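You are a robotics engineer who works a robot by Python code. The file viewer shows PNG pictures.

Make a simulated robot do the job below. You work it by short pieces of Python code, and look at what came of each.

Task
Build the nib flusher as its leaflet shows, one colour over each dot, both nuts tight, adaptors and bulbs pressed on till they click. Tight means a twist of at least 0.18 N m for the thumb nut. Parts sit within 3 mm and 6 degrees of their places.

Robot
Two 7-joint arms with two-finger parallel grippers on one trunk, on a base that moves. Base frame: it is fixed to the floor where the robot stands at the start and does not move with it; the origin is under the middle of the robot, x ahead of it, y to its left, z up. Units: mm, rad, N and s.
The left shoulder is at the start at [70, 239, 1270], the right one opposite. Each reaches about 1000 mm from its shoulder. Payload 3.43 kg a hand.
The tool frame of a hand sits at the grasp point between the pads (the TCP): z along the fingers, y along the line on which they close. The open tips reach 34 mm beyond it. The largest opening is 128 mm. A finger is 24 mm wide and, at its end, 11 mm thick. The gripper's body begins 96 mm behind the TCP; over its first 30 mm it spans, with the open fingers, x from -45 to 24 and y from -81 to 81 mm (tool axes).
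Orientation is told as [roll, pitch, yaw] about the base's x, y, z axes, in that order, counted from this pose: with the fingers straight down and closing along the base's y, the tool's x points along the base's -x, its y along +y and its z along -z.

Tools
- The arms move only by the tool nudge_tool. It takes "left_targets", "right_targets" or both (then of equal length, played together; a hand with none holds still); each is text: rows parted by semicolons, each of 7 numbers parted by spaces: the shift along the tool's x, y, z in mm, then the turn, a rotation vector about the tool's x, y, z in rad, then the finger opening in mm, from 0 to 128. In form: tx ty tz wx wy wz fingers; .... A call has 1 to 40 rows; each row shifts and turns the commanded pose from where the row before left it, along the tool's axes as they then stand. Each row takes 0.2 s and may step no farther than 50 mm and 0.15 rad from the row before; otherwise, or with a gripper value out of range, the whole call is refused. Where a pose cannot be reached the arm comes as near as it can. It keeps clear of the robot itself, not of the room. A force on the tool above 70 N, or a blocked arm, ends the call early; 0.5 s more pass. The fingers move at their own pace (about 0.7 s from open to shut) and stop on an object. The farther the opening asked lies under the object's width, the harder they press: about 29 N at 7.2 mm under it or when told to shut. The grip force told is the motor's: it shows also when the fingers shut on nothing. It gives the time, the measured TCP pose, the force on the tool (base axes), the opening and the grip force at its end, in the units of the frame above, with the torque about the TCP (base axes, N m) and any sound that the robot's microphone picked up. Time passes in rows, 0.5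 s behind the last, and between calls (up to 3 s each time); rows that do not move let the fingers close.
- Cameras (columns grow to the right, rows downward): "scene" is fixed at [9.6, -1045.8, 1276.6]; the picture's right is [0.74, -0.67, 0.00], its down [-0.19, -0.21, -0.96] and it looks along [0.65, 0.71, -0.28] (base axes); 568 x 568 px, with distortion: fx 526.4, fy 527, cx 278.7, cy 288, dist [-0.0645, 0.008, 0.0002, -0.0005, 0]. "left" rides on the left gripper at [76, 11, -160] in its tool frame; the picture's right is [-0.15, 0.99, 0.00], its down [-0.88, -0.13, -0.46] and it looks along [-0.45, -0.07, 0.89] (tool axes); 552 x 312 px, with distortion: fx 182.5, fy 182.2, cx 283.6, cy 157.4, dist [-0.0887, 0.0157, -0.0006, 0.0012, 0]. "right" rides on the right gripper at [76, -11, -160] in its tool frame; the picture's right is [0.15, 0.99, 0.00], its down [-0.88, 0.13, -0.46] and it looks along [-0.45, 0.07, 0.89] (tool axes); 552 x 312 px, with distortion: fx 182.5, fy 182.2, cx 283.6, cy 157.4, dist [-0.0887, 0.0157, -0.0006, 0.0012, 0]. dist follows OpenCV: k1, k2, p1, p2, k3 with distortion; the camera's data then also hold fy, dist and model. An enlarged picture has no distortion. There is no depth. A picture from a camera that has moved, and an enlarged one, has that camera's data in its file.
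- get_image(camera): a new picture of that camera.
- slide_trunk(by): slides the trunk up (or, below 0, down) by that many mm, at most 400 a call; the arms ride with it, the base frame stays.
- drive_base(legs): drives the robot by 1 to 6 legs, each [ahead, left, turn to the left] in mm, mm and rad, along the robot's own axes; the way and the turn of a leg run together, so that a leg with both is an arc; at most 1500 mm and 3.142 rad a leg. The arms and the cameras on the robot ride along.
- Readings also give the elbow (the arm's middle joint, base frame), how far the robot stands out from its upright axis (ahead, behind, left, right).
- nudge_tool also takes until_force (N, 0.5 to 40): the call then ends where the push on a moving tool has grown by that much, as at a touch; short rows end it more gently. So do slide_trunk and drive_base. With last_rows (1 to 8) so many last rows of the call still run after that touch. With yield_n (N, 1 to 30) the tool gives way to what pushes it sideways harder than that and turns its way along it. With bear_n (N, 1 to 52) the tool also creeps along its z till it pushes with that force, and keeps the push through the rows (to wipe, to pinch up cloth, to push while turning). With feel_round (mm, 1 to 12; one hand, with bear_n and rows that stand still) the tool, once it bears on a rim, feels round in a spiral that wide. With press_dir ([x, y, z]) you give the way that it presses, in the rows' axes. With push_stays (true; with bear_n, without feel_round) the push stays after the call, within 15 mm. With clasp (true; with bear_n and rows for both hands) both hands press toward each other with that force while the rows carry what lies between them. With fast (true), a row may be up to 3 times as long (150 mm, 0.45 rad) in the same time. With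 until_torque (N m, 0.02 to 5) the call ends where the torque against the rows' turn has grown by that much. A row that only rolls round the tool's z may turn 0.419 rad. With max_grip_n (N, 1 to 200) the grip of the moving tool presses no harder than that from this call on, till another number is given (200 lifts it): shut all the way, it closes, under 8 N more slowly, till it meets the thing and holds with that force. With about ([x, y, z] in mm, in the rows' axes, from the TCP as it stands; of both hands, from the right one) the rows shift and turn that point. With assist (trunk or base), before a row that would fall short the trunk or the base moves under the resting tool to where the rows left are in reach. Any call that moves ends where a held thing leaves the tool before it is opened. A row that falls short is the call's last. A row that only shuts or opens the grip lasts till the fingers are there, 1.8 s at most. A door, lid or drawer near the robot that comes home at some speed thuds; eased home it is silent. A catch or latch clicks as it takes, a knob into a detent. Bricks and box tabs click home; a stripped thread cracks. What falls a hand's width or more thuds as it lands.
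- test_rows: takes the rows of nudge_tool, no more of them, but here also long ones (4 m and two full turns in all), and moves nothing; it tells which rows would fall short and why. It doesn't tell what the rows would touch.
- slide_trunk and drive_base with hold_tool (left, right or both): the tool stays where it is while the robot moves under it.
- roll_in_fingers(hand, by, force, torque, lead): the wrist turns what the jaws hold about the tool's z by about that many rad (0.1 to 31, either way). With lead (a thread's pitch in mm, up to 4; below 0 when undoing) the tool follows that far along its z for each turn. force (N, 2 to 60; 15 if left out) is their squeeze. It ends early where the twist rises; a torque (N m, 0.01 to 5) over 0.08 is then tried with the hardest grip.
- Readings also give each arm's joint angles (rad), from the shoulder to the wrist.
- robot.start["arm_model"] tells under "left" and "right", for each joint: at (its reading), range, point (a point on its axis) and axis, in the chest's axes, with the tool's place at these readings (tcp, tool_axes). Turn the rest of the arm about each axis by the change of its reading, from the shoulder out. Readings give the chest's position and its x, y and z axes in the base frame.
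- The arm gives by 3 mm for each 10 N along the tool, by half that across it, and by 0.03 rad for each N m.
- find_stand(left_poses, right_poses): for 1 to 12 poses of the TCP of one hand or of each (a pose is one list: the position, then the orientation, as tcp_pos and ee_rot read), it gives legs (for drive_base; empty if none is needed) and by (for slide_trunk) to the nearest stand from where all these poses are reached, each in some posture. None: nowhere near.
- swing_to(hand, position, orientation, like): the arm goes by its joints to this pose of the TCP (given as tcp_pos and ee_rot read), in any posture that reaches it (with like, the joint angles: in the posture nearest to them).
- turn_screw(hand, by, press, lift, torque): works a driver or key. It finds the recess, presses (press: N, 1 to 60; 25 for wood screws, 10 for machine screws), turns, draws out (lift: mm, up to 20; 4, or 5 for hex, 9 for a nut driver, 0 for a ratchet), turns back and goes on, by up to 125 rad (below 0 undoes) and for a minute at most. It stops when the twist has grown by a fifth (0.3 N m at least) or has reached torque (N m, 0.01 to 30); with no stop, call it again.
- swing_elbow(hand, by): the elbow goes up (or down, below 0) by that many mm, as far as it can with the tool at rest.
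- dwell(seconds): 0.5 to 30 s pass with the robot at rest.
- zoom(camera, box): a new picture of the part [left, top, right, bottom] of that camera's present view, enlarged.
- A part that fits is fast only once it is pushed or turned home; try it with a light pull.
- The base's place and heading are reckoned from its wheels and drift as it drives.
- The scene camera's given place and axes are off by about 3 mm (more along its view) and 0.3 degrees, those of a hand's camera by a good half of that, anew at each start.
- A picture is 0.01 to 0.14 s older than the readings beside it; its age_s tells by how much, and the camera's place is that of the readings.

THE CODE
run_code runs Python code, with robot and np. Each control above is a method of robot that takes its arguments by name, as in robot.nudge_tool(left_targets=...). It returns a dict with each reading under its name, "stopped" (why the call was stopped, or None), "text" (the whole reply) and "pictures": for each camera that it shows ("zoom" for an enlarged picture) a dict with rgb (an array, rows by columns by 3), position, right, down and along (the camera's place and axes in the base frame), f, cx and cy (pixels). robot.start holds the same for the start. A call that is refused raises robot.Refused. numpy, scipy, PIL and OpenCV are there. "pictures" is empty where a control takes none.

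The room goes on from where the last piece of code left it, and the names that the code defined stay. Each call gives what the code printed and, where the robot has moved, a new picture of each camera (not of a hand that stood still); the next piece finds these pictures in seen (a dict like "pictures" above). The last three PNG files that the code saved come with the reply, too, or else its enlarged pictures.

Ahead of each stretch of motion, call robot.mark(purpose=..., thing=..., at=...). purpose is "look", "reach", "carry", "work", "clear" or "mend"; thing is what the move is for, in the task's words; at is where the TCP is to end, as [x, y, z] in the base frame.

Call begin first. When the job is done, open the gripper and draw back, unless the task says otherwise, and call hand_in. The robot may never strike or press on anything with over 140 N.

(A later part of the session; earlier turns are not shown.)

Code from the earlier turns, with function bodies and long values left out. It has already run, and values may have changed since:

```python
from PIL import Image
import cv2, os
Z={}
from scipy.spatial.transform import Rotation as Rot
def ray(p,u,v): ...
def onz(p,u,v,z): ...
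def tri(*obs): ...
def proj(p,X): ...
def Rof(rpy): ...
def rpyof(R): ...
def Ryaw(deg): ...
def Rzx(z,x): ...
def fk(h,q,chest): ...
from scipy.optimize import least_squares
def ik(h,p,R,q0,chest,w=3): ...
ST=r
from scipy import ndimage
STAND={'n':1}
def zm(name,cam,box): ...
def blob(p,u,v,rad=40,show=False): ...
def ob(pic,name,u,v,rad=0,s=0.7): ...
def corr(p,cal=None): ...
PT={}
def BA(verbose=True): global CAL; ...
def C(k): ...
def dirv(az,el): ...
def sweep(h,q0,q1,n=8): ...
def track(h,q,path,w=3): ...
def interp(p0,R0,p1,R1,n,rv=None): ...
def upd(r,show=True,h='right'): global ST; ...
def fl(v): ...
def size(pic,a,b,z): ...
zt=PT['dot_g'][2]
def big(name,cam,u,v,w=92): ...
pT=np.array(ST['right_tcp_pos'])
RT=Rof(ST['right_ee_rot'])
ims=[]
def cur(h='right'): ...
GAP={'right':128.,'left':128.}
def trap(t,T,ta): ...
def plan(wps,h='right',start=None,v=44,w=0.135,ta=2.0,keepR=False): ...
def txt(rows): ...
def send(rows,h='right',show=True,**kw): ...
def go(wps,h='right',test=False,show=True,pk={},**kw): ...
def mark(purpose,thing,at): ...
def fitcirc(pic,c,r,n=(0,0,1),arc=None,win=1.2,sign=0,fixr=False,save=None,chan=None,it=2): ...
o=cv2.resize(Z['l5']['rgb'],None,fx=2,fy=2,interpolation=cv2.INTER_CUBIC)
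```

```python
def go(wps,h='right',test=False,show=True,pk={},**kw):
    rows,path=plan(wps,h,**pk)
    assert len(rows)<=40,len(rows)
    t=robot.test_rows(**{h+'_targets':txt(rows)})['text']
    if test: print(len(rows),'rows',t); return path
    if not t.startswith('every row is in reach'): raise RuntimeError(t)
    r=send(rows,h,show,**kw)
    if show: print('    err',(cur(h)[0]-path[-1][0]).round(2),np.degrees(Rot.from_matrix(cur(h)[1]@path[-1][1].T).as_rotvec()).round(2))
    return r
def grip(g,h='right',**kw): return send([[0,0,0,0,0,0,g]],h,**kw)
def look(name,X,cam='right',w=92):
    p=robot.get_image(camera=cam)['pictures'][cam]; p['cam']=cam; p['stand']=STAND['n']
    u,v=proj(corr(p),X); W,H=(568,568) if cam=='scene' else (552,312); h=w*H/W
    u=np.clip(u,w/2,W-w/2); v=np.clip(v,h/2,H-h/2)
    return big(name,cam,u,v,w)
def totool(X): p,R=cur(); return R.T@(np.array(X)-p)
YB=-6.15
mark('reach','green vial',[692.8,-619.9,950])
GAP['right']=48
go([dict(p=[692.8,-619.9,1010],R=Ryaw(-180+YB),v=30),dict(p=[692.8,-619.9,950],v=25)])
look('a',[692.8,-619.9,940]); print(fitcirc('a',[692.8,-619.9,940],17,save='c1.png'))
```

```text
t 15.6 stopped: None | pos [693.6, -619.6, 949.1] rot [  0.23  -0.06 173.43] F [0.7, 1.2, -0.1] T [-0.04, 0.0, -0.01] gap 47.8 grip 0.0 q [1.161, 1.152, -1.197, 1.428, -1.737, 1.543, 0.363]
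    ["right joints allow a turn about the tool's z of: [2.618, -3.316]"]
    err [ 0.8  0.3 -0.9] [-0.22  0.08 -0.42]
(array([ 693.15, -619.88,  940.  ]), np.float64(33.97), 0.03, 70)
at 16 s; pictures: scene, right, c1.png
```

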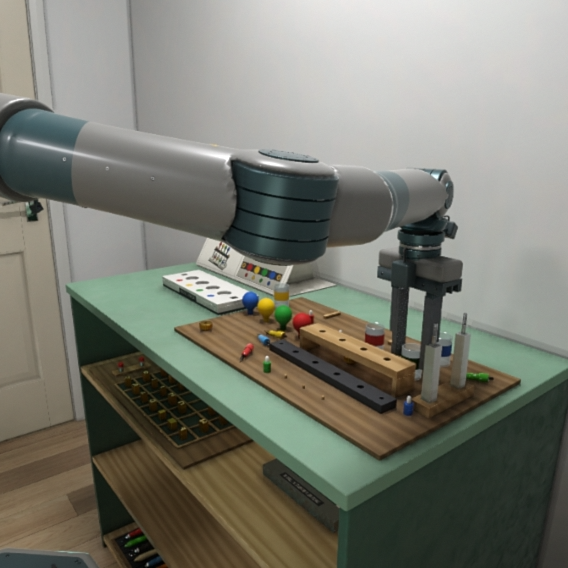

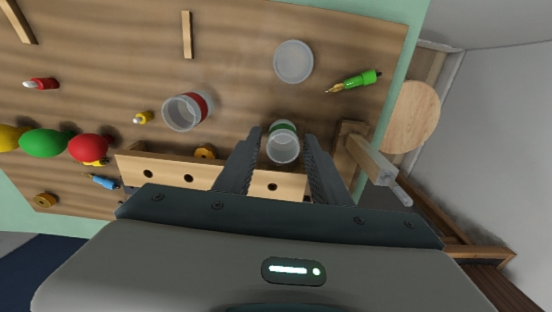

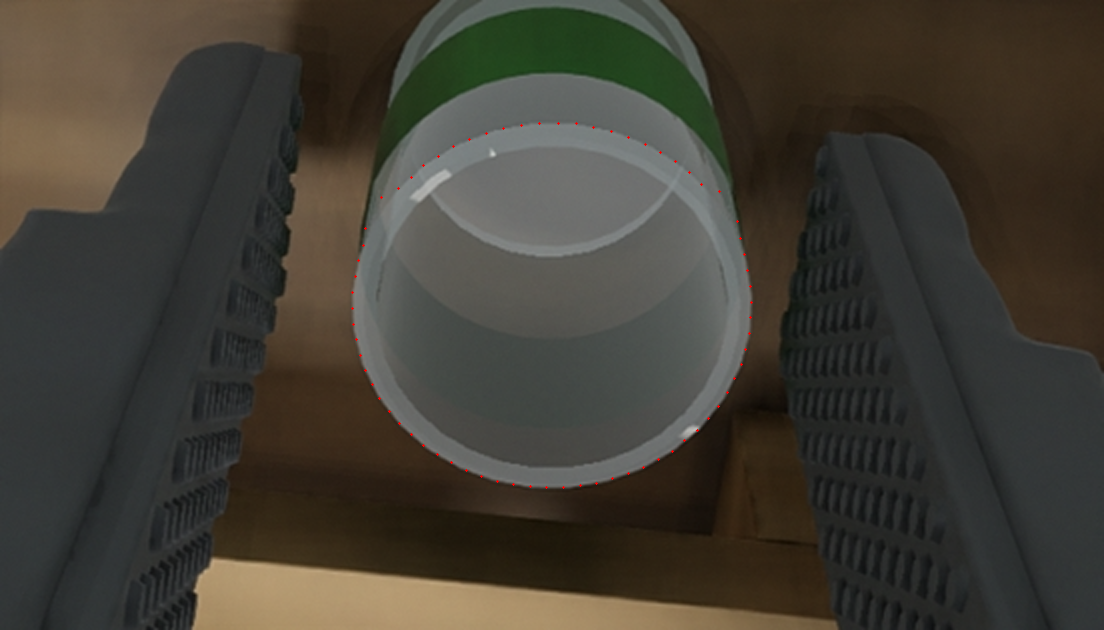

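```python
look('r12',[668,-513,900]); look('r13',[755,-690,895])
grip(29.5)
look('a',[693,-619.9,940]); c,d,_,_=fitcirc('a',[693,-619.9,940],17); print(c,d,totool(c))
REC={'b':np.array([710.2,-93.8,908.9]),'g':np.array([716.0,-40.1,908.9]),'y':np.array([721.8,13.6,908.9]),'r':np.array([727.6,67.3,908.9])}
mark('carry','green vial',[716,-40,962])
p,R=cur()
go([dict(p=[p[0],p[1],1035],v=30),dict(p=[716,-40,1035],R=Ryaw(-180+YB),v=42,ov=1.2),dict(p=[716,-40,978],v=22,ov=1.5)])
zm('r14','right',[190,70,380,180])
```

```text
t 16.2 stopped: None | pos [693.5, -619.7, 949.0] rot [ -0.17   0.11 173.21] F [0.0, -0.8, 0.1] T [0.0, 0.01, 0.01] gap 32.2 grip 11.3 q [1.157, 1.155, -1.194, 1.429, -1.731, 1.536, 0.361]
    ["right joints allow a turn about the tool's z of: [2.618, -3.316]"]
[ 693.9  -620.69  940.  ] 34.18 [0.5  0.96 9.  ]
t 22.0 stopped: None | pos [712.4, -41.5, 978.1] rot [ -0.11  -0.06 174.18] F [0.5, 0.4, -0.2] T [0.03, -0.03, 0.01] gap 32.0 grip 11.3 q [1.386, 0.23, -1.44, 1.539, -1.756, 1.648, 1.389]
    ["right joints allow a turn about the tool's z of: [1.745, -4.363]"]
    err [-3.6 -1.5  0.1] [0.12 0.05 0.33]
at 22 s; pictures: scene, right, 059_zoom.png, 062_zoom.png, 065_zoom.png
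```

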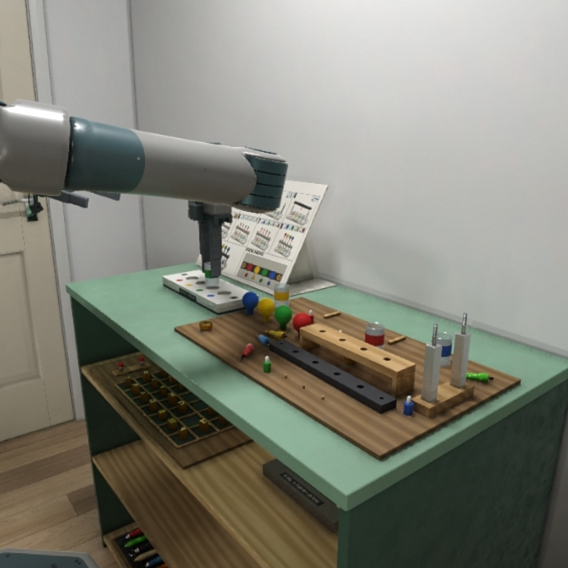

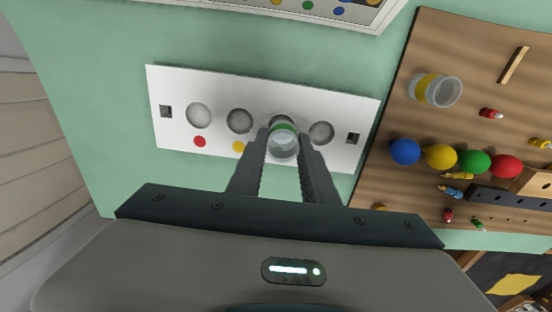

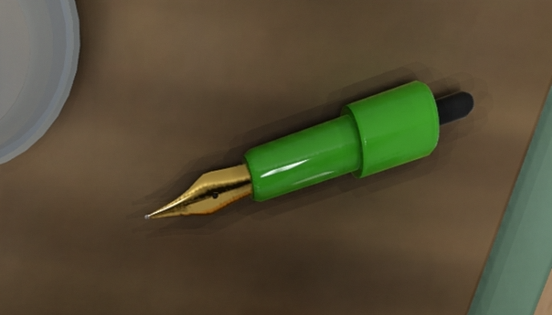

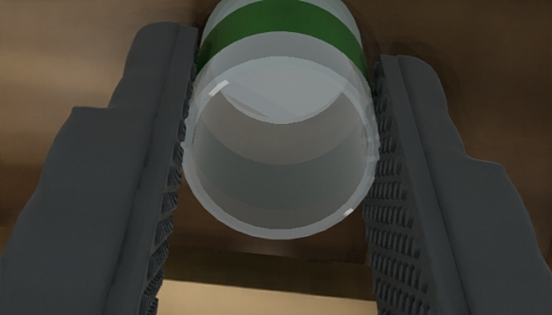

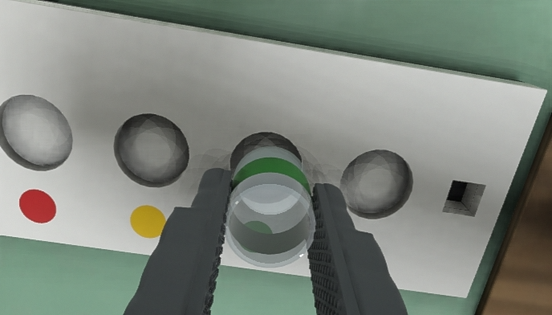

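```python
p,R=cur()
look('a',p+R@[0,0,45]); 
o=cv2.resize(Z['a']['rgb'],None,fx=2,fy=2,interpolation=cv2.INTER_CUBIC)
rim=fitcirc('a',p+R@[0.5,1,8.5],17,save=o); print('rim',rim,totool(rim[0]))
bot=fitcirc('a',p+R@[0.5,1,60.5],17,arc=[(-55,45)],fixr=True,win=2,save=o); print('bot',bot,totool(bot[0]))
print('rec g',fitcirc('a',REC['g'],17.6,arc=[(-45,35)],fixr=True,win=2,save=o))
Image.fromarray(o).save('c1.png')
for k in 'ryb':
    look('b'+k,REC[k]); print(k,fitcirc('b'+k,REC[k],17.6,win=2))
look('ls',REC['g']+[0,0,15],'left',50); look('ss',REC['g']+[0,0,15],'scene',60)
Image.fromarray(Z['ls']['rgb'][::-1,::-1]).save('c2.png'); Image.fromarray(Z['ss']['rgb']).save('c3.png')
```

```text
rim (array([714.02, -41.91, 969.6 ]), np.float64(33.69), 0.04, 60) [1.67 0.26 8.5 ]
bot (array([713.06, -41.99, 917.6 ]), 34, 0.04, 32) [ 0.77  0.55 60.5 ]
rec g (array([716.57, -39.61, 908.9 ]), 35.2, 0.05, 27)
r (array([728.25,  66.87, 908.9 ]), np.float64(34.99), 0.06, 72)
y (array([722.51,  13.56, 908.9 ]), np.float64(34.87), 0.06, 71)
b (array([710.89, -92.97, 908.9 ]), np.float64(35.0), 0.06, 72)
at 22 s; pictures: c1.png, c2.png, c3.png
```

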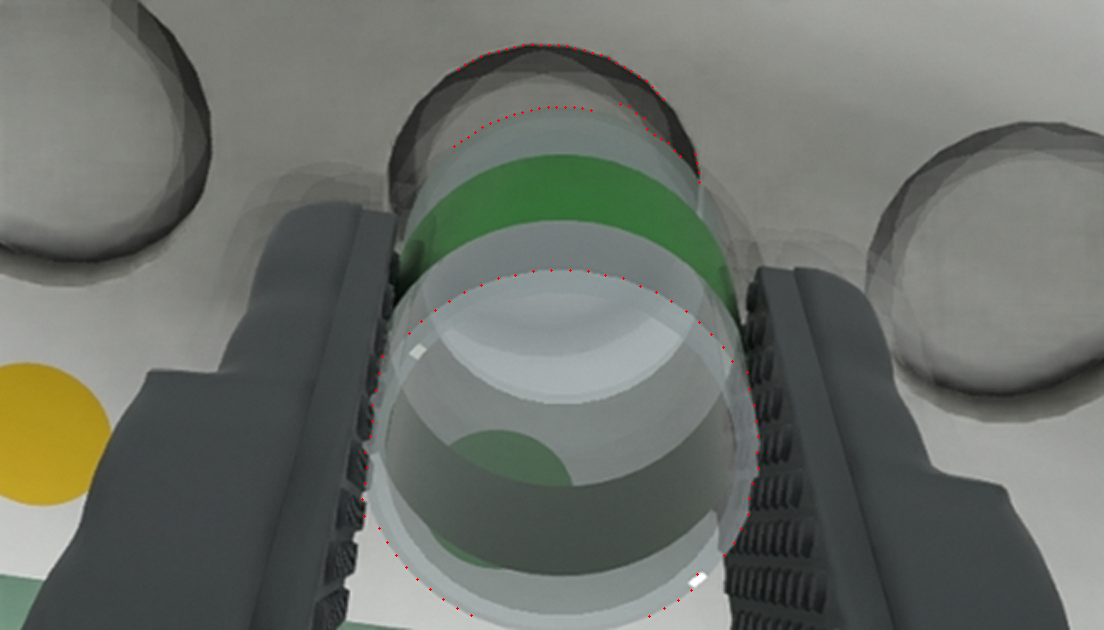

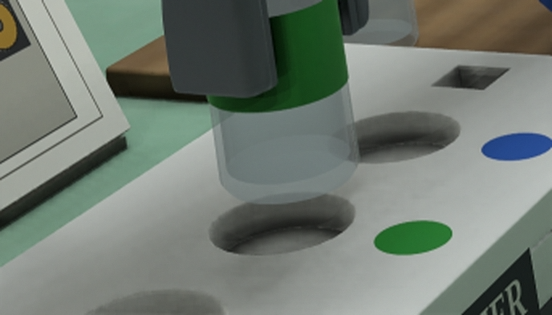

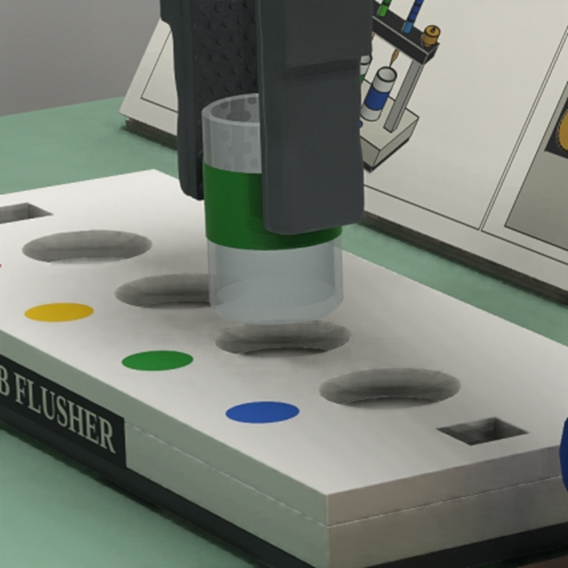

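```python
def flp(u,v): return 551-u,314-v
def rel(sA,lA,sB,lB,s='ss',l='ls'):
    A=tri((C(s),*sA),(C(l),*flp(*lA))); B=tri((C(s),*sB),(C(l),*flp(*lB))); print('target',A,'held',B,'move by',A[0]-B[0]); return A[0]-B[0]
rel((282.5,336),(282.5,223),(276,306),(289,180))
```

```text
target (array([716.48, -39.36, 908.43]), [0.2, 0.2]) held (array([713.87, -40.79, 917.29]), [0.2, 0.2]) move by [ 2.61  1.43 -8.86]
at 22 s; pictures: none, as the robot has not moved
```

```python
def sil(pic,c,r,zs,win=2.0,save=None,axis=(0,0,1),sides=(-1,1)):
    """silhouette edges of a cylinder; returns lateral unit vector and, per height, (offset of centre, width)"""
    p=C(pic); im=cv2.GaussianBlur(p['rgb'].astype(np.float32),(0,0),0.6); c=np.array(c,float); ax=np.array(axis,float)
    e=np.cross(c-p['position'],ax); e/=np.linalg.norm(e); out=[]
    for z in zs:
        E=[]
        for sg in (-1,1):
            rs=sg*r+np.linspace(-win,win,81); uv=proj(p,c+ax*z+rs[:,None]*e)
            pr=np.array([ndimage.map_coordinates(im[...,j],[uv[1],uv[0]],order=3,prefilter=False,mode='nearest') for j in range(3)]).T
            i=np.linalg.norm(np.gradient(pr,axis=0),axis=1).argmax(); E.append(rs[i])
            if save is not None: cv2.circle(save,(int(round(uv[0][i]*2+.5)),int(round(uv[1][i]*2+.5))),1,(255,0,0),-1)
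        out.append((z,(E[0]+E[1])/2,E[1]-E[0]))
    return e,np.array(out)
def up2(k): return cv2.resize(Z[k]['rgb'],None,fx=2,fy=2,interpolation=cv2.INTER_CUBIC)
for k in ('ls','ss'):
    o=up2(k)
    rc=fitcirc(k,[716.4,-39.5,908.5],17.5,save=o); print(k,rc)
    e,out=sil(k,[713.3,-41.3,917],17,np.arange(2,24,3),save=o); print(e); print(out.T)
    print('needed lateral',(rc[0]-[713.3,-41.3,917])@e-np.median(out[:,1]))
    Image.fromarray(o).save(k+'.png')
```

```text
ls (array([716.5 , -39.25, 908.5 ]), np.float64(35.09), 0.08, 72)
[-0.87 -0.5   0.  ]
[[ 2.    5.    8.   11.   14.   17.   20.   23.  ]
 [-0.18 -0.15 -0.38 -0.2   0.8  -0.22 -0.28  0.65]
 [33.75 34.1  33.65 34.   32.   33.85 34.35 32.7 ]]
needed lateral -3.605682182285009
ss (array([715.88, -40.34, 908.5 ]), np.float64(34.35), 0.17, 68)
[ 0.82 -0.57  0.  ]
[[ 2.    5.    8.   11.   14.   17.   20.   23.  ]
 [ 0.43  0.35  0.6   0.42  0.42  0.4   0.45 -0.62]
 [33.65 33.9  33.6  34.05 33.95 33.9  34.3  32.25]]
needed lateral 1.1434764087222198
at 22 s; pictures: ls.png, ss.png
```

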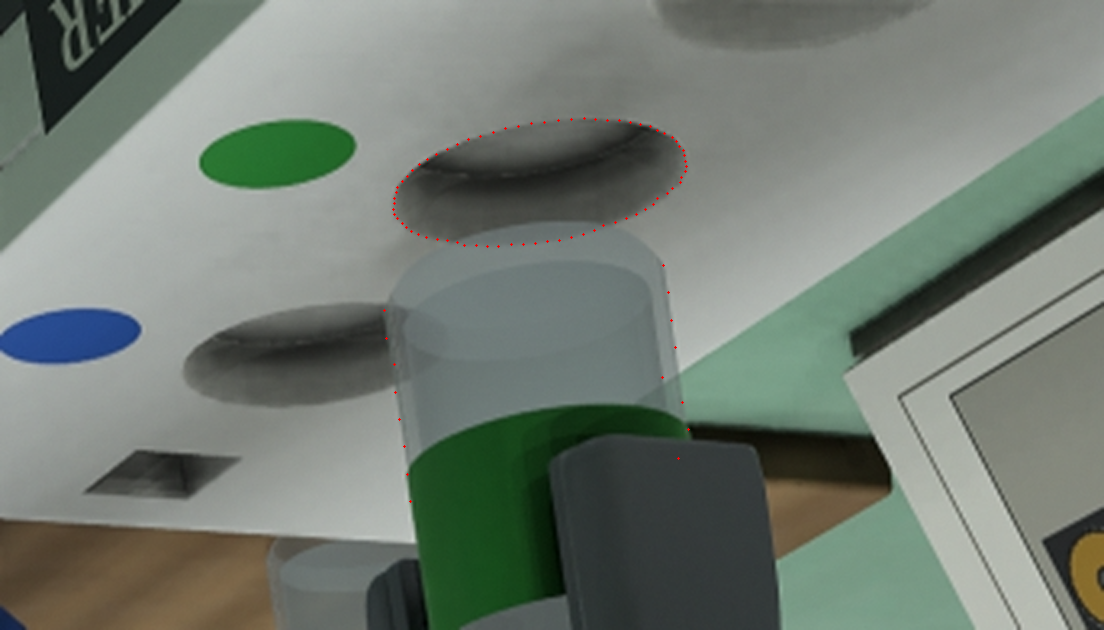

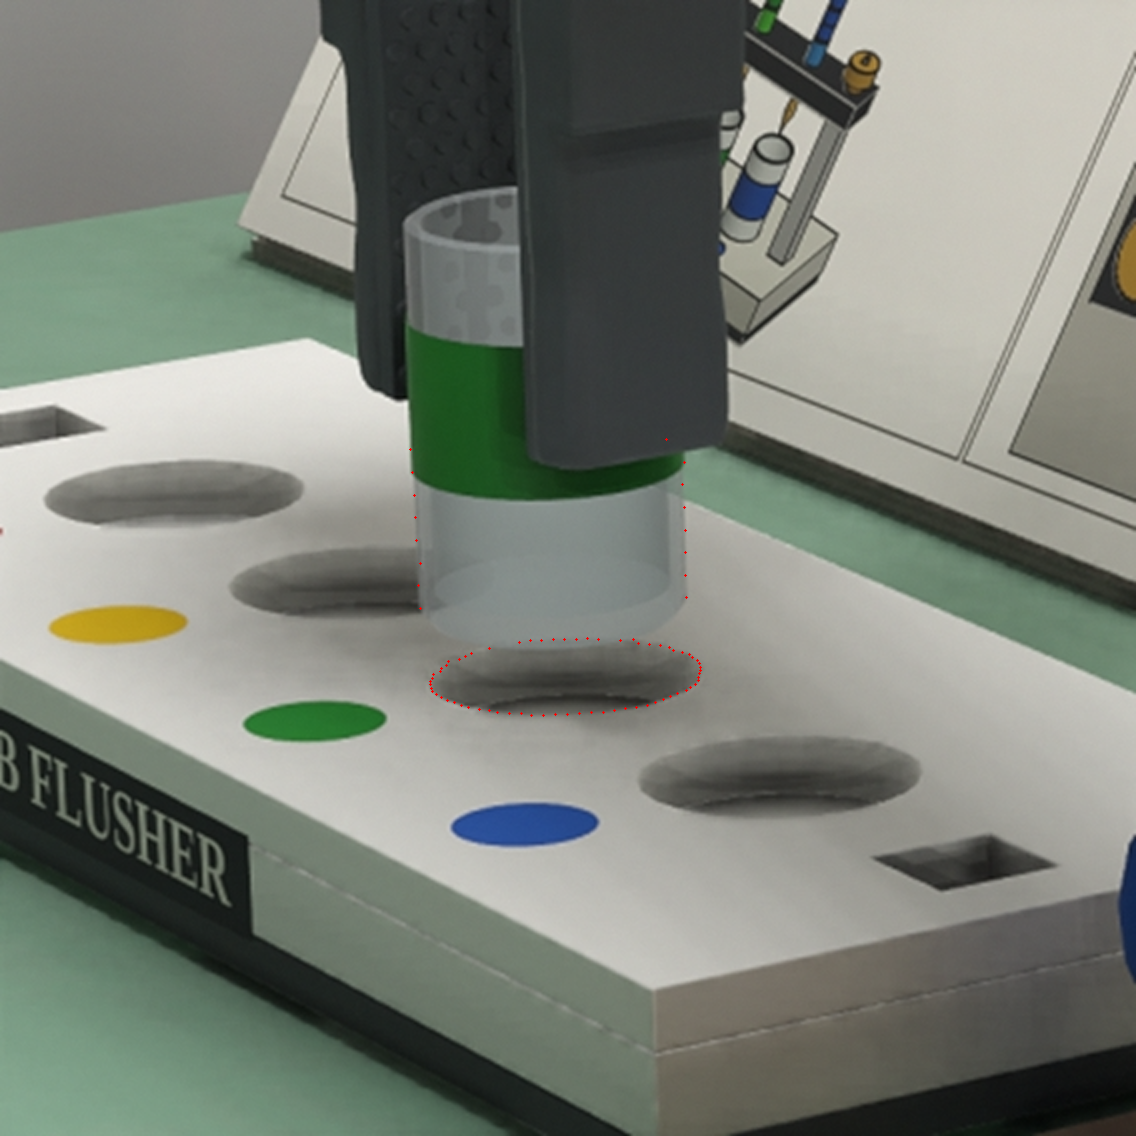

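```python
def steps(vecs,gap=None,h='right',R=None):
    R=cur(h)[1] if R is None else R
    return [np.r_[R.T@np.array(v,float),0,0,0,GAP[h] if gap is None else gap] for v in vecs]
r=send(steps([[2.4,1.7,-2],[0.7,0.5,-3]]+[[0,0,-3]]*5),until_force=4)
look('ls',REC['g']+[0,0,15],'left',50); look('ss',REC['g']+[0,0,15],'scene',60)
```

```text
t 23.9 stopped: stopped in row 7 (right hand): the force on the tool changed by as much as was asked; the commanded pose now lies on the row's line, as far along as the tool got | pos [714.9, -37.5, 964.6] rot [ -0.11  -0.06 174.18] F [0.8, 0.0, 0.6] T [0.04, -0.01, 0.0] gap 32.0 grip 11.3 q [1.37, 0.222, -1.45, 1.518, -1.772, 1.632, 1.377]
    ["right joints allow a turn about the tool's z of: [1.745, -4.363]", "stopped in row 7 (right hand): the force on the tool changed by as much as was asked; the commanded pose now lies on the row's line, as far along as the tool got"]
at 24 s; pictures: scene, right, 081_zoom.png, 083_zoom.png
```

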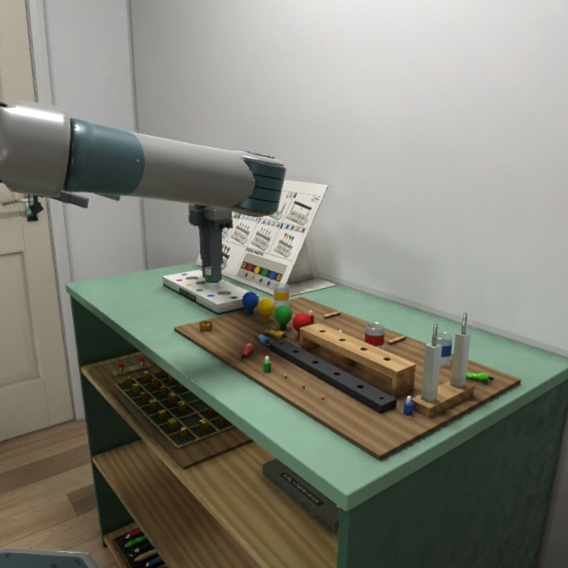

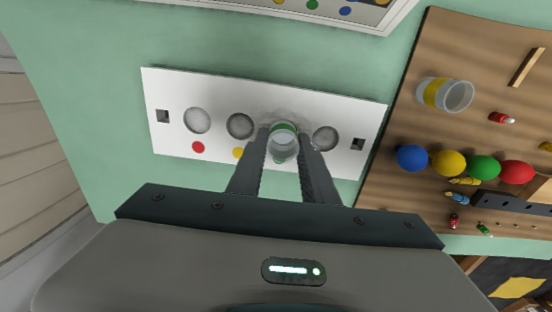

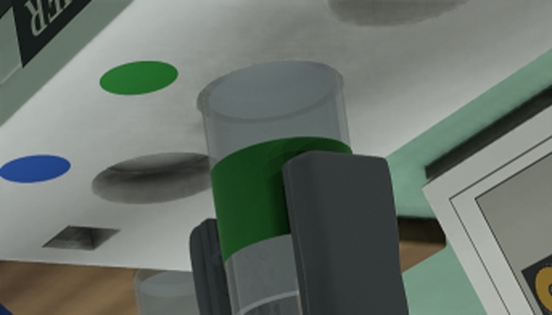

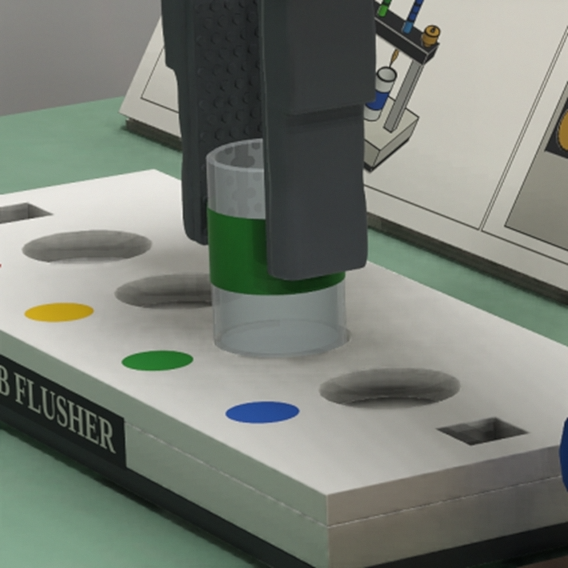

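```python
def hgt(pic,u,v,xy):
    o,d=ray(C(pic),u,v); t=((np.array(xy[:2])-o[:2])@d[:2])/(d[:2]@d[:2]); return o+t*d
e=np.array([716.2-16.5,-40+1048.]); e/=np.linalg.norm(e)
near=np.array([716,-40.])-17*e
print('rim near',hgt('ss',270,170,near),'band top',hgt('ss',262,219,near),'band bot',hgt('ss',280,294.5,near),'base top',hgt('ss',282,357,near))
nb=np.array([710.2,-93.8])+17.5*e
print('recess far wall top/bottom',hgt('ss',390,369,nb),hgt('ss',390,398,nb))
look('s12',[777.5,-219,915],'scene',60)
look('a',cur()[0]+[0,0,-45]); o=up2('a'); p,R=cur()
rim=fitcirc('a',p+R@[1,0.4,10],17,save=o,win=2); print(rim,totool(rim[0])); Image.fromarray(o).save('c1.png')
for k in ('ls','ss'):
    e_,out=sil(k,[716.3,-39.7,908.5],17,np.arange(2,14,2)); print(k,e_,out.T)
Image.fromarray(Z['s12']['rgb']).save('c2.png')
```

```text
rim near [705.23 -53.22 957.36] band top [703.17 -51.79 944.74] band bot [706.21 -53.9  924.86] base top [706.09 -53.82 908.39]
recess far wall top/bottom [720.65 -79.77 907.97] [720.44 -79.62 900.34]
(array([715.1 , -37.48, 954.6 ]), np.float64(34.22), 0.06, 61) [ 0.2  -0.02 10.  ]
ls [-0.86 -0.5   0.  ] [[ 2.    4.    6.    8.   10.   12.  ]
 [-0.75 -0.78 -0.78 -0.8  -0.8  -0.85]
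 [34.   34.05 34.15 34.1  34.1  33.9 ]]
ss [ 0.82 -0.57  0.  ] [[ 2.    4.    6.    8.   10.   12.  ]
 [-0.6  -0.58 -0.35 -0.65 -0.62 -0.6 ]
 [34.1  34.05 33.4  33.8  33.85 33.9 ]]
at 24 s; pictures: c1.png, c2.png
```

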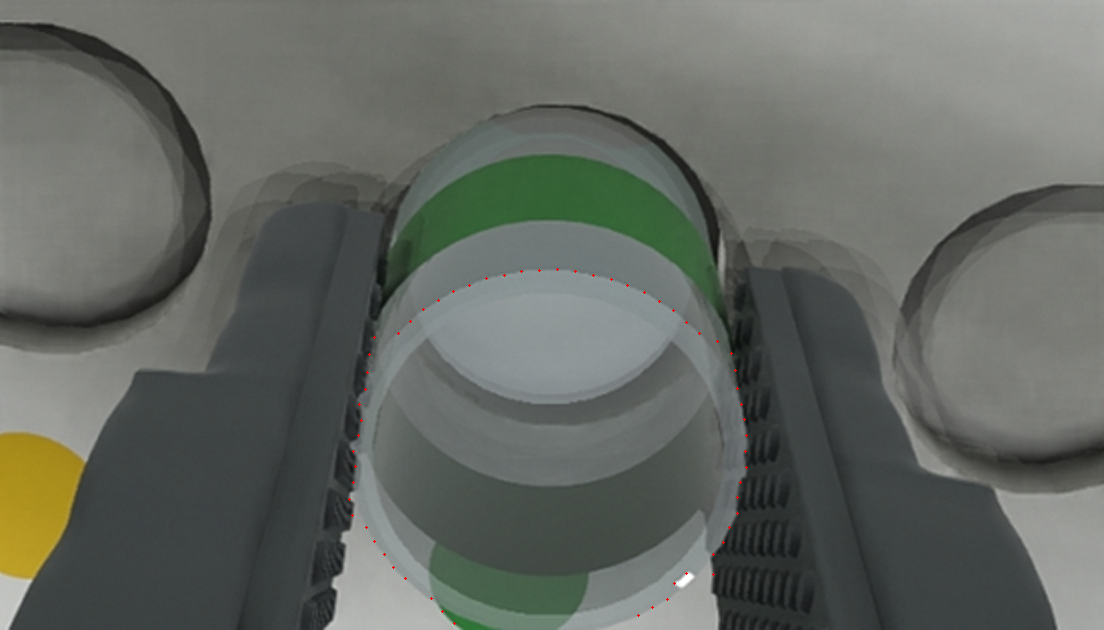

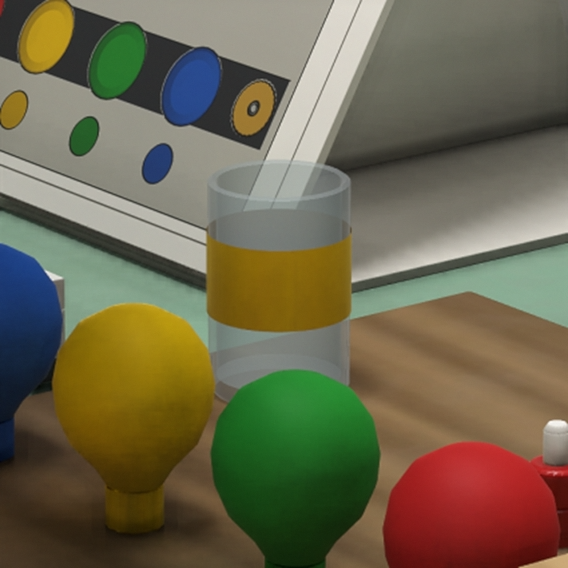

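```python
r=send(steps([[0,-0.8,-1.5]]+[[0,0,-2]]*4),until_force=7)
look('ss',REC['g']+[0,0,15],'scene',60)
```

```text
t 25.5 stopped: stopped in row 5 (right hand): the force on the tool changed by as much as was asked; the commanded pose now lies on the row's line, as far along as the tool got | pos [715.8, -39.0, 959.4] rot [  0.     0.06 174.18] F [0.1, 0.3, 0.8] T [-0.04, 0.03, -0.01] gap 32.0 grip 11.4 q [1.367, 0.223, -1.454, 1.518, -1.777, 1.627, 1.379]
    ["right joints allow a turn about the tool's z of: [1.745, -4.363]", "stopped in row 5 (right hand): the force on the tool changed by as much as was asked; the commanded pose now lies on the row's line, as far along as the tool got"]
at 26 s; pictures: scene, right, 091_zoom.png
```

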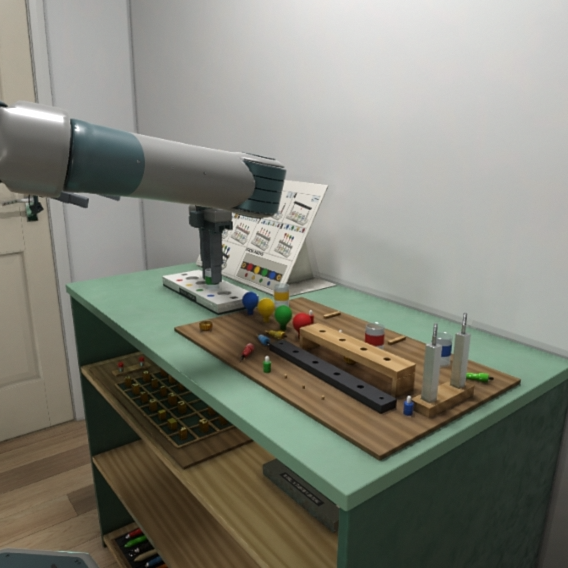

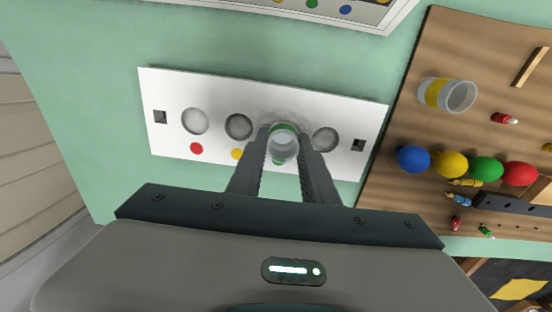

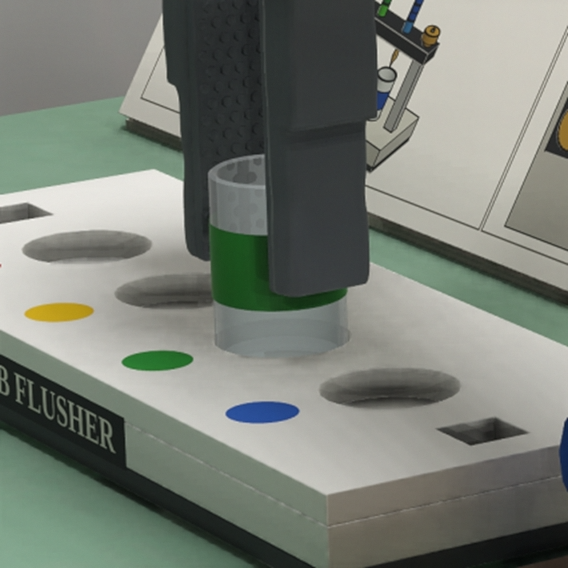

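```python
EST={h:cur(h) for h in ('left','right')}
EST['right']=(EST['right'][0],Ryaw(-180+YB+0.2))
def meas(h='right'): return np.array(ST[h+'_tcp_pos'],float), Rof(ST[h+'_ee_rot'])
def cur(h='right'): return EST[h][0].copy(),EST[h][1].copy()
def fuse(h,pp,Rp,gp=0.6,gr=0.25):
    pm,Rm=meas(h); d=Rot.from_matrix(Rm@Rp.T).as_rotvec()
    if np.linalg.norm(d)>0.02: gr=1
    EST[h]=(pp+gp*(pm-pp),Rot.from_rotvec(gr*d).as_matrix()@Rp)
def upd(r,show=True,h='right'):
    global ST
    ST=r; STAND['n']+=1
    if show:
        print('t',r['clock'],'| pos',r[h+'_tcp_pos'],'rot',np.degrees(r[h+'_ee_rot']).round(2),'F',r[h+'_contact_force'],'T',r[h+'_torque'],'gap',r[h+'_finger_gap'],'grip',r[h+'_finger_force'],'q',np.round(r[h+'_joint angles'],2))
        known=('clock','left_','right_','trunk travel','robot x','stands out','chest ','right joints allow','left joints allow')
        ex=[l for l in r['text'].split('\n') if not l.startswith(known)]
        if ex: print('   ',ex)
    return r
def send(rows,h='right',show=True,**kw):
    rows=np.atleast_2d(np.array(rows,float)); p,R=cur(h)
    for w in rows: p=p+R@w[:3]; R=R@Rot.from_rotvec(w[3:6]).as_matrix()
    r=robot.nudge_tool(**{h+'_targets':txt(rows)},**kw); GAP[h]=float(rows[-1][6]); upd(r,show,h)
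    odd=r['stopped'] is not None or 'bear_n' in kw or 'yield_n' in kw
    fuse(h,p,R,gp=1 if odd else (0.7 if np.linalg.norm(p-cur(h)[0])>100 else 0.5))
    return r
def totool(X): p,R=meas(); return R.T@(np.array(X)-p)
RB=Ryaw(-180+YB)
BU=np.array([np.sin(np.radians(-YB)),np.cos(np.radians(YB)),0]); BN=np.array([BU[1],-BU[0],0]); BO=np.array([719.0,-12.9,908.7])
UU={'r':81,'y':27,'g':-27,'b':-81,'L':125,'R':-125}
def BP(k,z=None,n=0):
    X=BO+UU[k]*BU+n*BN
    if z is not None: X[2]=z
    return X
NAME={'r':'red','y':'yellow','g':'green','b':'blue'}
def to_vial(k,xy,zc=1015):
    p,R=cur()
    mark('clear','vial',[p[0],p[1],zc]); grip(41,show=False)
    mark('reach',NAME[k]+' vial',[*xy,949.5])
    go([dict(p=[p[0],p[1],zc],v=30),dict(p=[*xy,zc],R=RB,gap=48,ov=1.0),dict(p=[*xy,949.5],v=25,ov=0.8)])
    look('a',[*xy,940]); c=fitcirc('a',[*xy,940],17,win=3); print(c,totool(c[0]))
to_vial('y',(777.6,-219.0))
```

```text
t 29.6 | pos [778.3, -218.9, 951.5] rot [  0.06  -0.23 173.84] F [-0.3, 0.0, -0.5] T [0.05, -0.03, 0.01] gap 47.2 grip 0.0 q [ 1.35  0.51 -1.42  1.45 -1.76  1.59  1.04]
    err [0.49 0.07 1.4 ] [-0.01  0.06 -0.  ]
(array([ 777.8 , -218.21,  940.  ]), np.float64(32.43), 0.47, 72) [-0.53 -0.64 11.5 ]
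at 30 s; pictures: scene, right, 097_zoom.png
```

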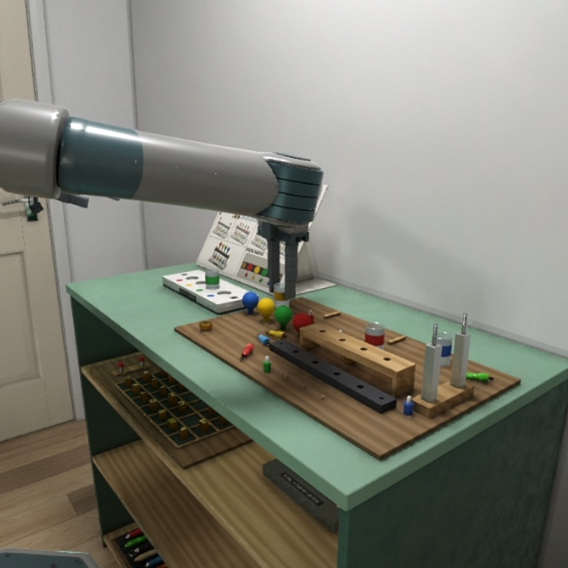

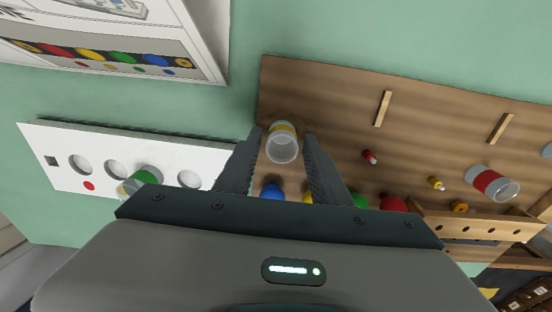

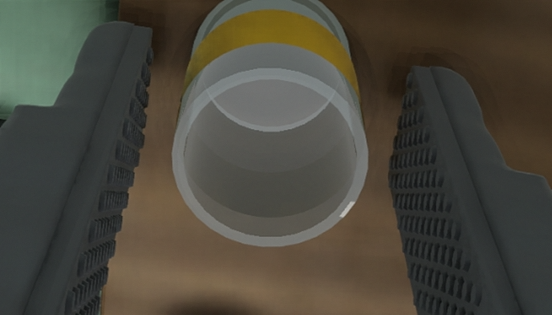

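```python
def anchor(pic,keys):
    """lateral shift of the picture against the nominal base model, from the colour dots"""
    d=[]
    for k in keys:
        X=BP(k,n=-35.85)
        try:
            c,dia,res,n=fitcirc(pic,X,8.9,win=3,it=3)
            if res<0.2 and abs(dia-17.8)<1: d.append(c-X)
        except Exception as ex: pass
    return np.mean(d,0),len(d)
def side_fix(k,guess,r,zs,target,wl=60,ws=70,win=3,keys=None,save=True):
    A=[];b=[];ims=[]
    for cam,nm,w in (('left','ls',wl),('scene','ss',ws)):
        look(nm,(np.array(guess)+BP(k,n=-20))/2+[0,0,8],cam,w); o=up2(nm)
        sh,n=anchor(nm,keys or [k])
        g=np.array(guess)+sh
        e,out=sil(nm,g,r,zs,win=win,save=o); good=out[np.abs(out[:,2]-2*r)<0.6]
        off=np.median(good[:,1]) if len(good) else np.nan
        print(cam,'anchor',sh,n,'off',round(off,2),'n',len(good),'spread',good[:,1].std().round(2))
        A.append(e[:2]); b.append((np.array(target)-guess)[:2]@e[:2]-off); ims.append(o[::-1,::-1] if cam=='left' else o)
    if save: Image.fromarray(np.vstack([ims[0],ims[1][200:900,:1104]])).save('side.png')
    d=np.linalg.solve(np.array(A),np.array(b)); print('move by',d); return d
def carry_vial(k,zc=1032):
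    grip(28.5); p,R=cur(); T=BP(k)
    mark('carry',NAME[k]+' vial',[T[0],T[1],961])
    go([dict(p=[p[0],p[1],zc],v=30),dict(p=[T[0],T[1],zc],R=RB,v=42,ov=1.0),dict(p=[T[0],T[1],980],v=22,ov=1.0)])
    p,R=cur()
    return side_fix(k,p+[0,0,-62],17,np.arange(4,24,2),T)
d=carry_vial('y')
```

```text
t 30.3 | pos [778.4, -218.4, 951.1] rot [  0.06  -0.34 173.84] F [-0.9, -0.5, 0.2] T [0.02, 0.0, 0.02] gap 33.1 grip 17.4 q [ 1.35  0.5  -1.42  1.45 -1.76  1.59  1.04]
t 33.9 | pos [720.8, 12.8, 978.3] rot [  0.17  -0.06 174.29] F [-0.3, -0.9, -0.6] T [-0.03, 0.0, 0.0] gap 33.1 grip 17.1 q [ 1.4   0.1  -1.45  1.4  -1.76  1.64  1.38]
    err [-0.76 -0.8  -1.19] [-0.04  0.02  0.11]
left anchor [ 0.64 -0.14  0.  ] 1 off 1.95 n 3 spread 0.08
scene anchor [0.31 0.36 0.  ] 1 off -0.41 n 1 spread 0.0
move by [2.18 2.18]
at 34 s; pictures: scene, right, side.png
```

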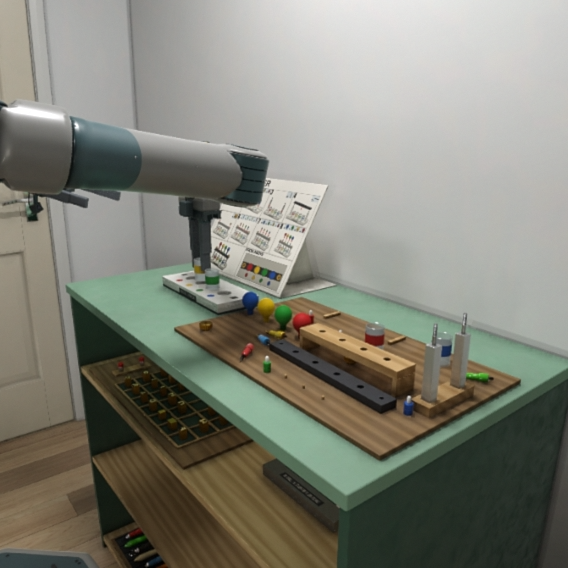

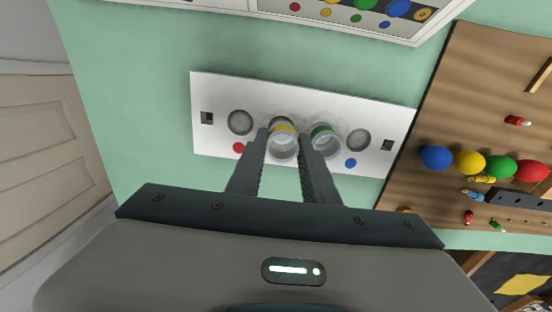

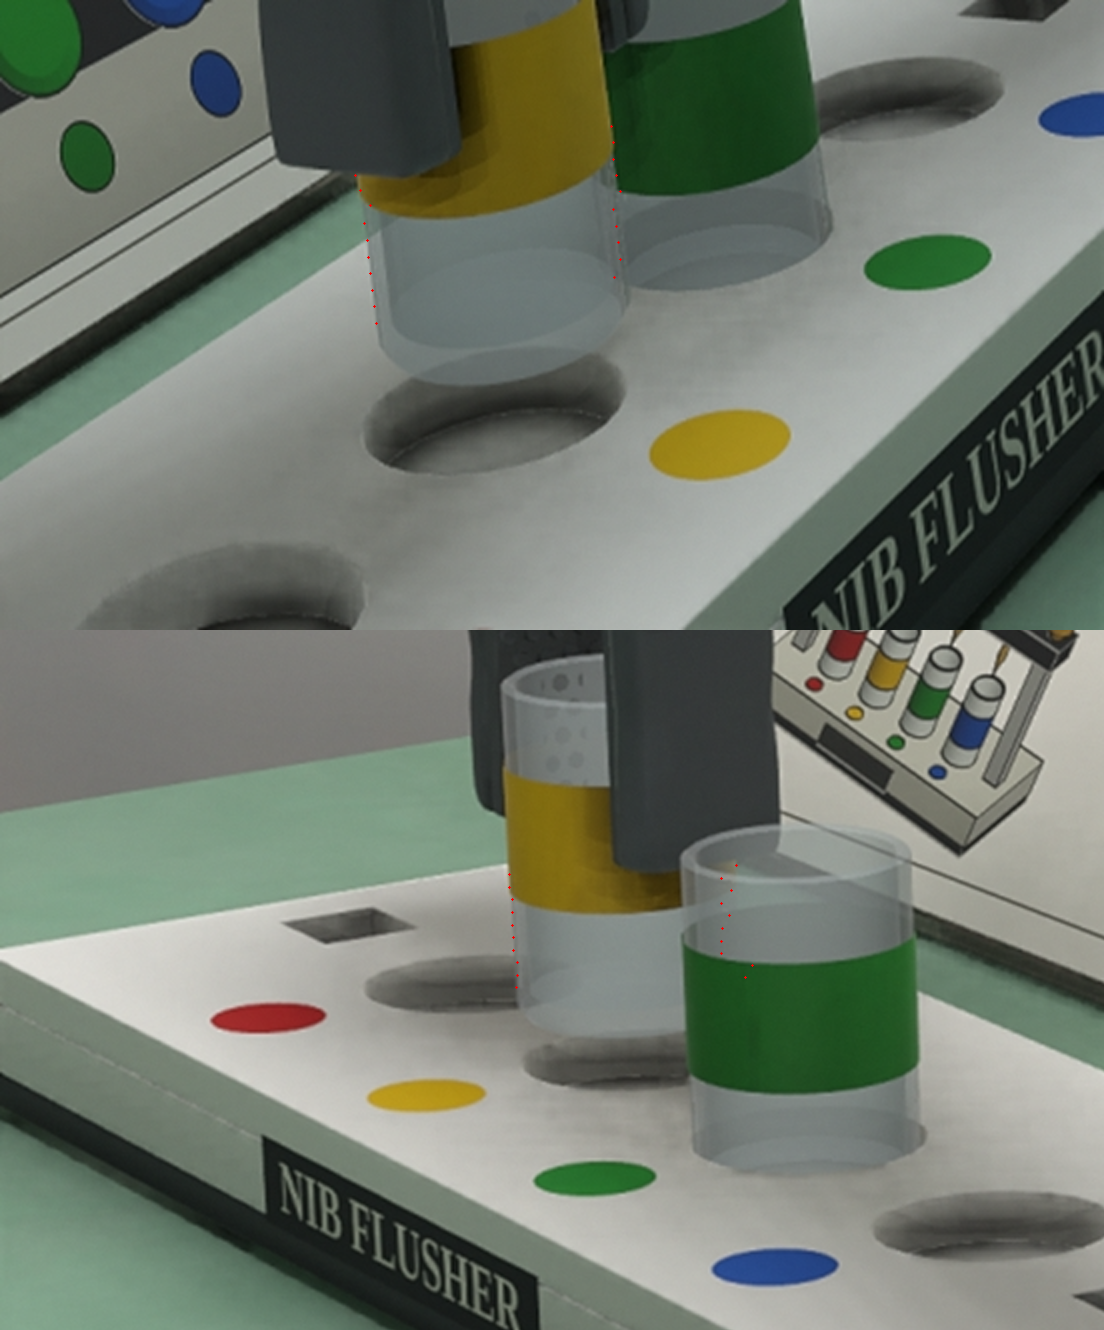

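```python
def side_fix(k,guess,r,zs,target,wl=60,ws=70,win=3,keys=None,save=True,use={}):
    A=[];b=[];ims=[]
    for cam,nm,w in (('left','ls',wl),('scene','ss',ws)):
        look(nm,(np.array(guess)+BP(k,n=-20))/2+[0,0,8],cam,w); o=up2(nm)
        sh,n=anchor(nm,keys or [k])
        g=np.array(guess)+sh
        e,out=sil(nm,g,r,zs,win=win,save=o)
        E=[out[:,1]-out[:,2]/2+r,out[:,1]+out[:,2]/2-r]
        md=[np.median(x) for x in E]; mad=[np.median(np.abs(x-m)) for x,m in zip(E,md)]
        if cam in use: off=md[use[cam]]
        elif abs(md[0]-md[1])<0.6: off=np.mean(md)
        else: off=md[int(np.argmin(mad))]
        print(cam,'anchor',sh,n,'edges',np.round(md,2),'mad',np.round(mad,2),'off',round(off,2))
        A.append(e[:2]); b.append((np.array(target)-guess)[:2]@e[:2]-off); ims.append(o[::-1,::-1] if cam=='left' else o)
    if save: Image.fromarray(np.vstack([ims[0],ims[1][200:900,:1104]])).save('side.png')
    d=np.linalg.solve(np.array(A),np.array(b)); print('move by',d); return d
def hand_vial(k):
    p,R=meas(); look('a',p+R@[0,0,40]); o=up2('a')
    rim=fitcirc('a',p+R@[0,0,11],17,save=o,win=1.6); t=totool(rim[0]); cam=totool(C('a')['position']); t=cam+(t-cam)*34/rim[1]
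    rc=fitcirc('a',BP(k,907.3),17.6,arc=[(-40,30)],fixr=True,win=3,save=o)
    foot=p+R@(t+[0,0,52]); print('rim tool',t,'foot',foot,'recess',rc,'move',rc[0]-foot); Image.fromarray(o).save('c1.png')
p,R=cur(); d=side_fix('y',p+[0,0,-62],17,np.arange(4,24,2),BP('y'),save=False); hand_vial('y')
```

```text
left anchor [ 0.63 -0.14  0.  ] 1 edges [1.8  1.43] mad [0.08 0.45] off 1.61
scene anchor [0.3  0.36 0.  ] 1 edges [-0.52 -1.35] mad [0.11 1.13] off -0.52
move by [2.05 1.78]
rim tool [-0.75 -0.25 10.85] foot [720.    12.95 915.45] recess (array([722.79,  15.15, 907.3 ]), 35.2, 0.02, 24) move [ 2.79  2.21 -8.15]
at 34 s; pictures: c1.png
```

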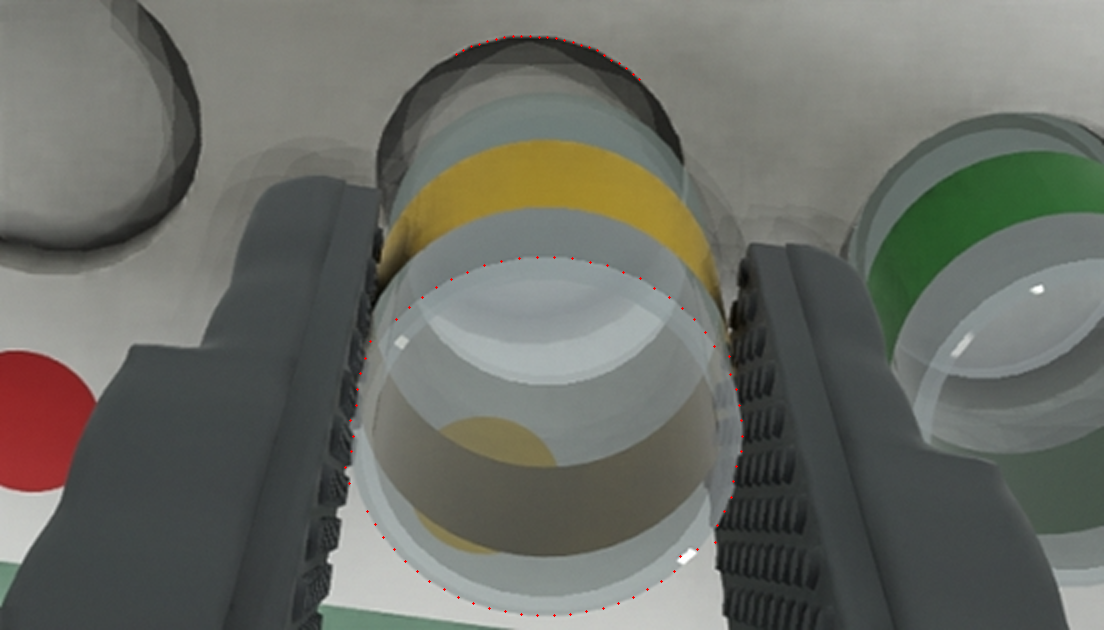

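```python
def lower(d,depth,force=9,step=3.5):
    n=int(np.ceil((depth-5)/step))
    return send(steps([[d[0]*.75,d[1]*.75,-2],[d[0]*.25,d[1]*.25,-3]]+[[0,0,-step]]*n),until_force=force)
lower([2.3,1.8],23)
look('ss',BP('y',925),'scene',60);
```

```text
t 36.1 | pos [724.3, 14.8, 963.1] rot [  0.23  -0.11 174.18] F [-0.1, -0.4, 1.4] T [-0.01, 0.01, 0.0] gap 33.1 grip 17.4 q [ 1.38  0.09 -1.46  1.38 -1.78  1.62  1.37]
    ["stopped in row 8 (right hand): the force on the tool changed by as much as was asked; the commanded pose now lies on the row's line, as far along as the tool got"]
at 36 s; pictures: scene, right, 115_zoom.png
```

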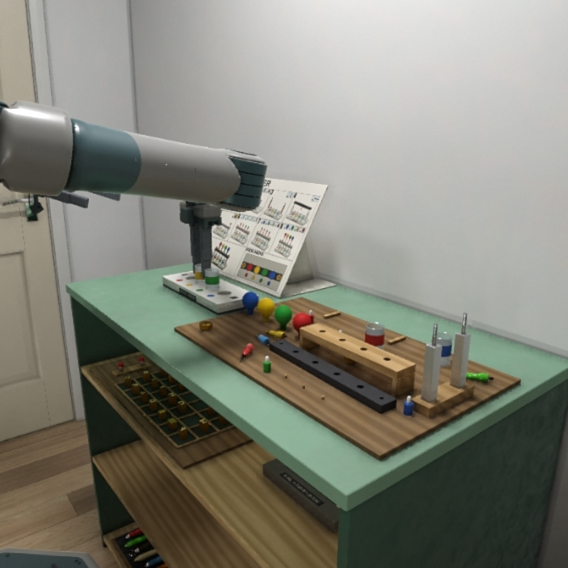

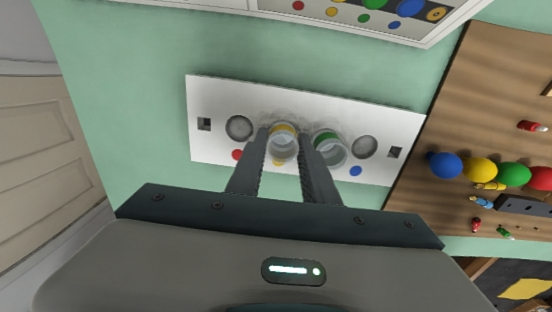

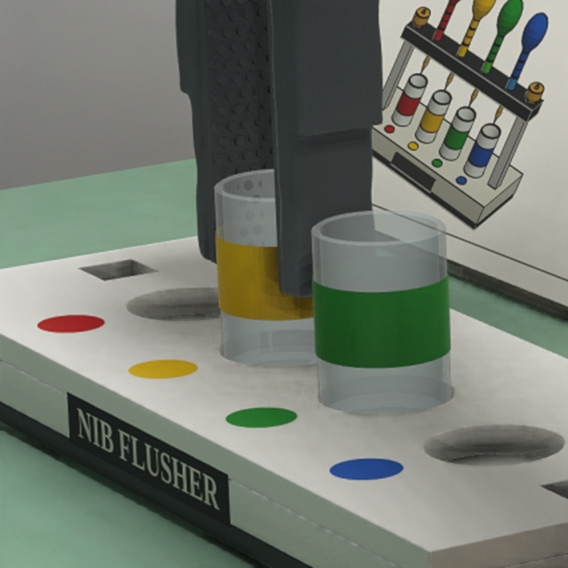

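```python
def to_vial(k,xy,zc=1015):
    p,R=cur()
    mark('clear','vial',[p[0],p[1],zc]); grip(40,show=False)
    mark('reach',NAME[k]+' vial',[*xy,949.5])
    go([dict(p=[p[0],p[1],zc],v=30),dict(p=[*xy,zc],R=RB,gap=48,ov=0.8),dict(p=[*xy,949.5],v=25,ov=0.8)])
    look('a',[*xy,940]); c=fitcirc('a',[*xy,940],17.3,win=1.8); print(c,totool(c[0]))
to_vial('r',(725.6,-519.0))
```

```text
t 41.4 | pos [724.9, -519.0, 949.6] rot [  0.17  -0.29 173.89] F [0.3, 0.7, -0.8] T [-0.03, 0.02, 0.01] gap 48.4 grip 0.0 q [ 1.29  1.02 -1.36  1.5  -1.72  1.52  0.57]
    err [-0.49  0.    0.07] [-0.04  0.08  0.01]
(array([ 725.8 , -518.62,  940.  ]), np.float64(34.09), 0.04, 71) [ 0.9  -0.5   9.59]
at 41 s; pictures: scene, right, 121_zoom.png
```

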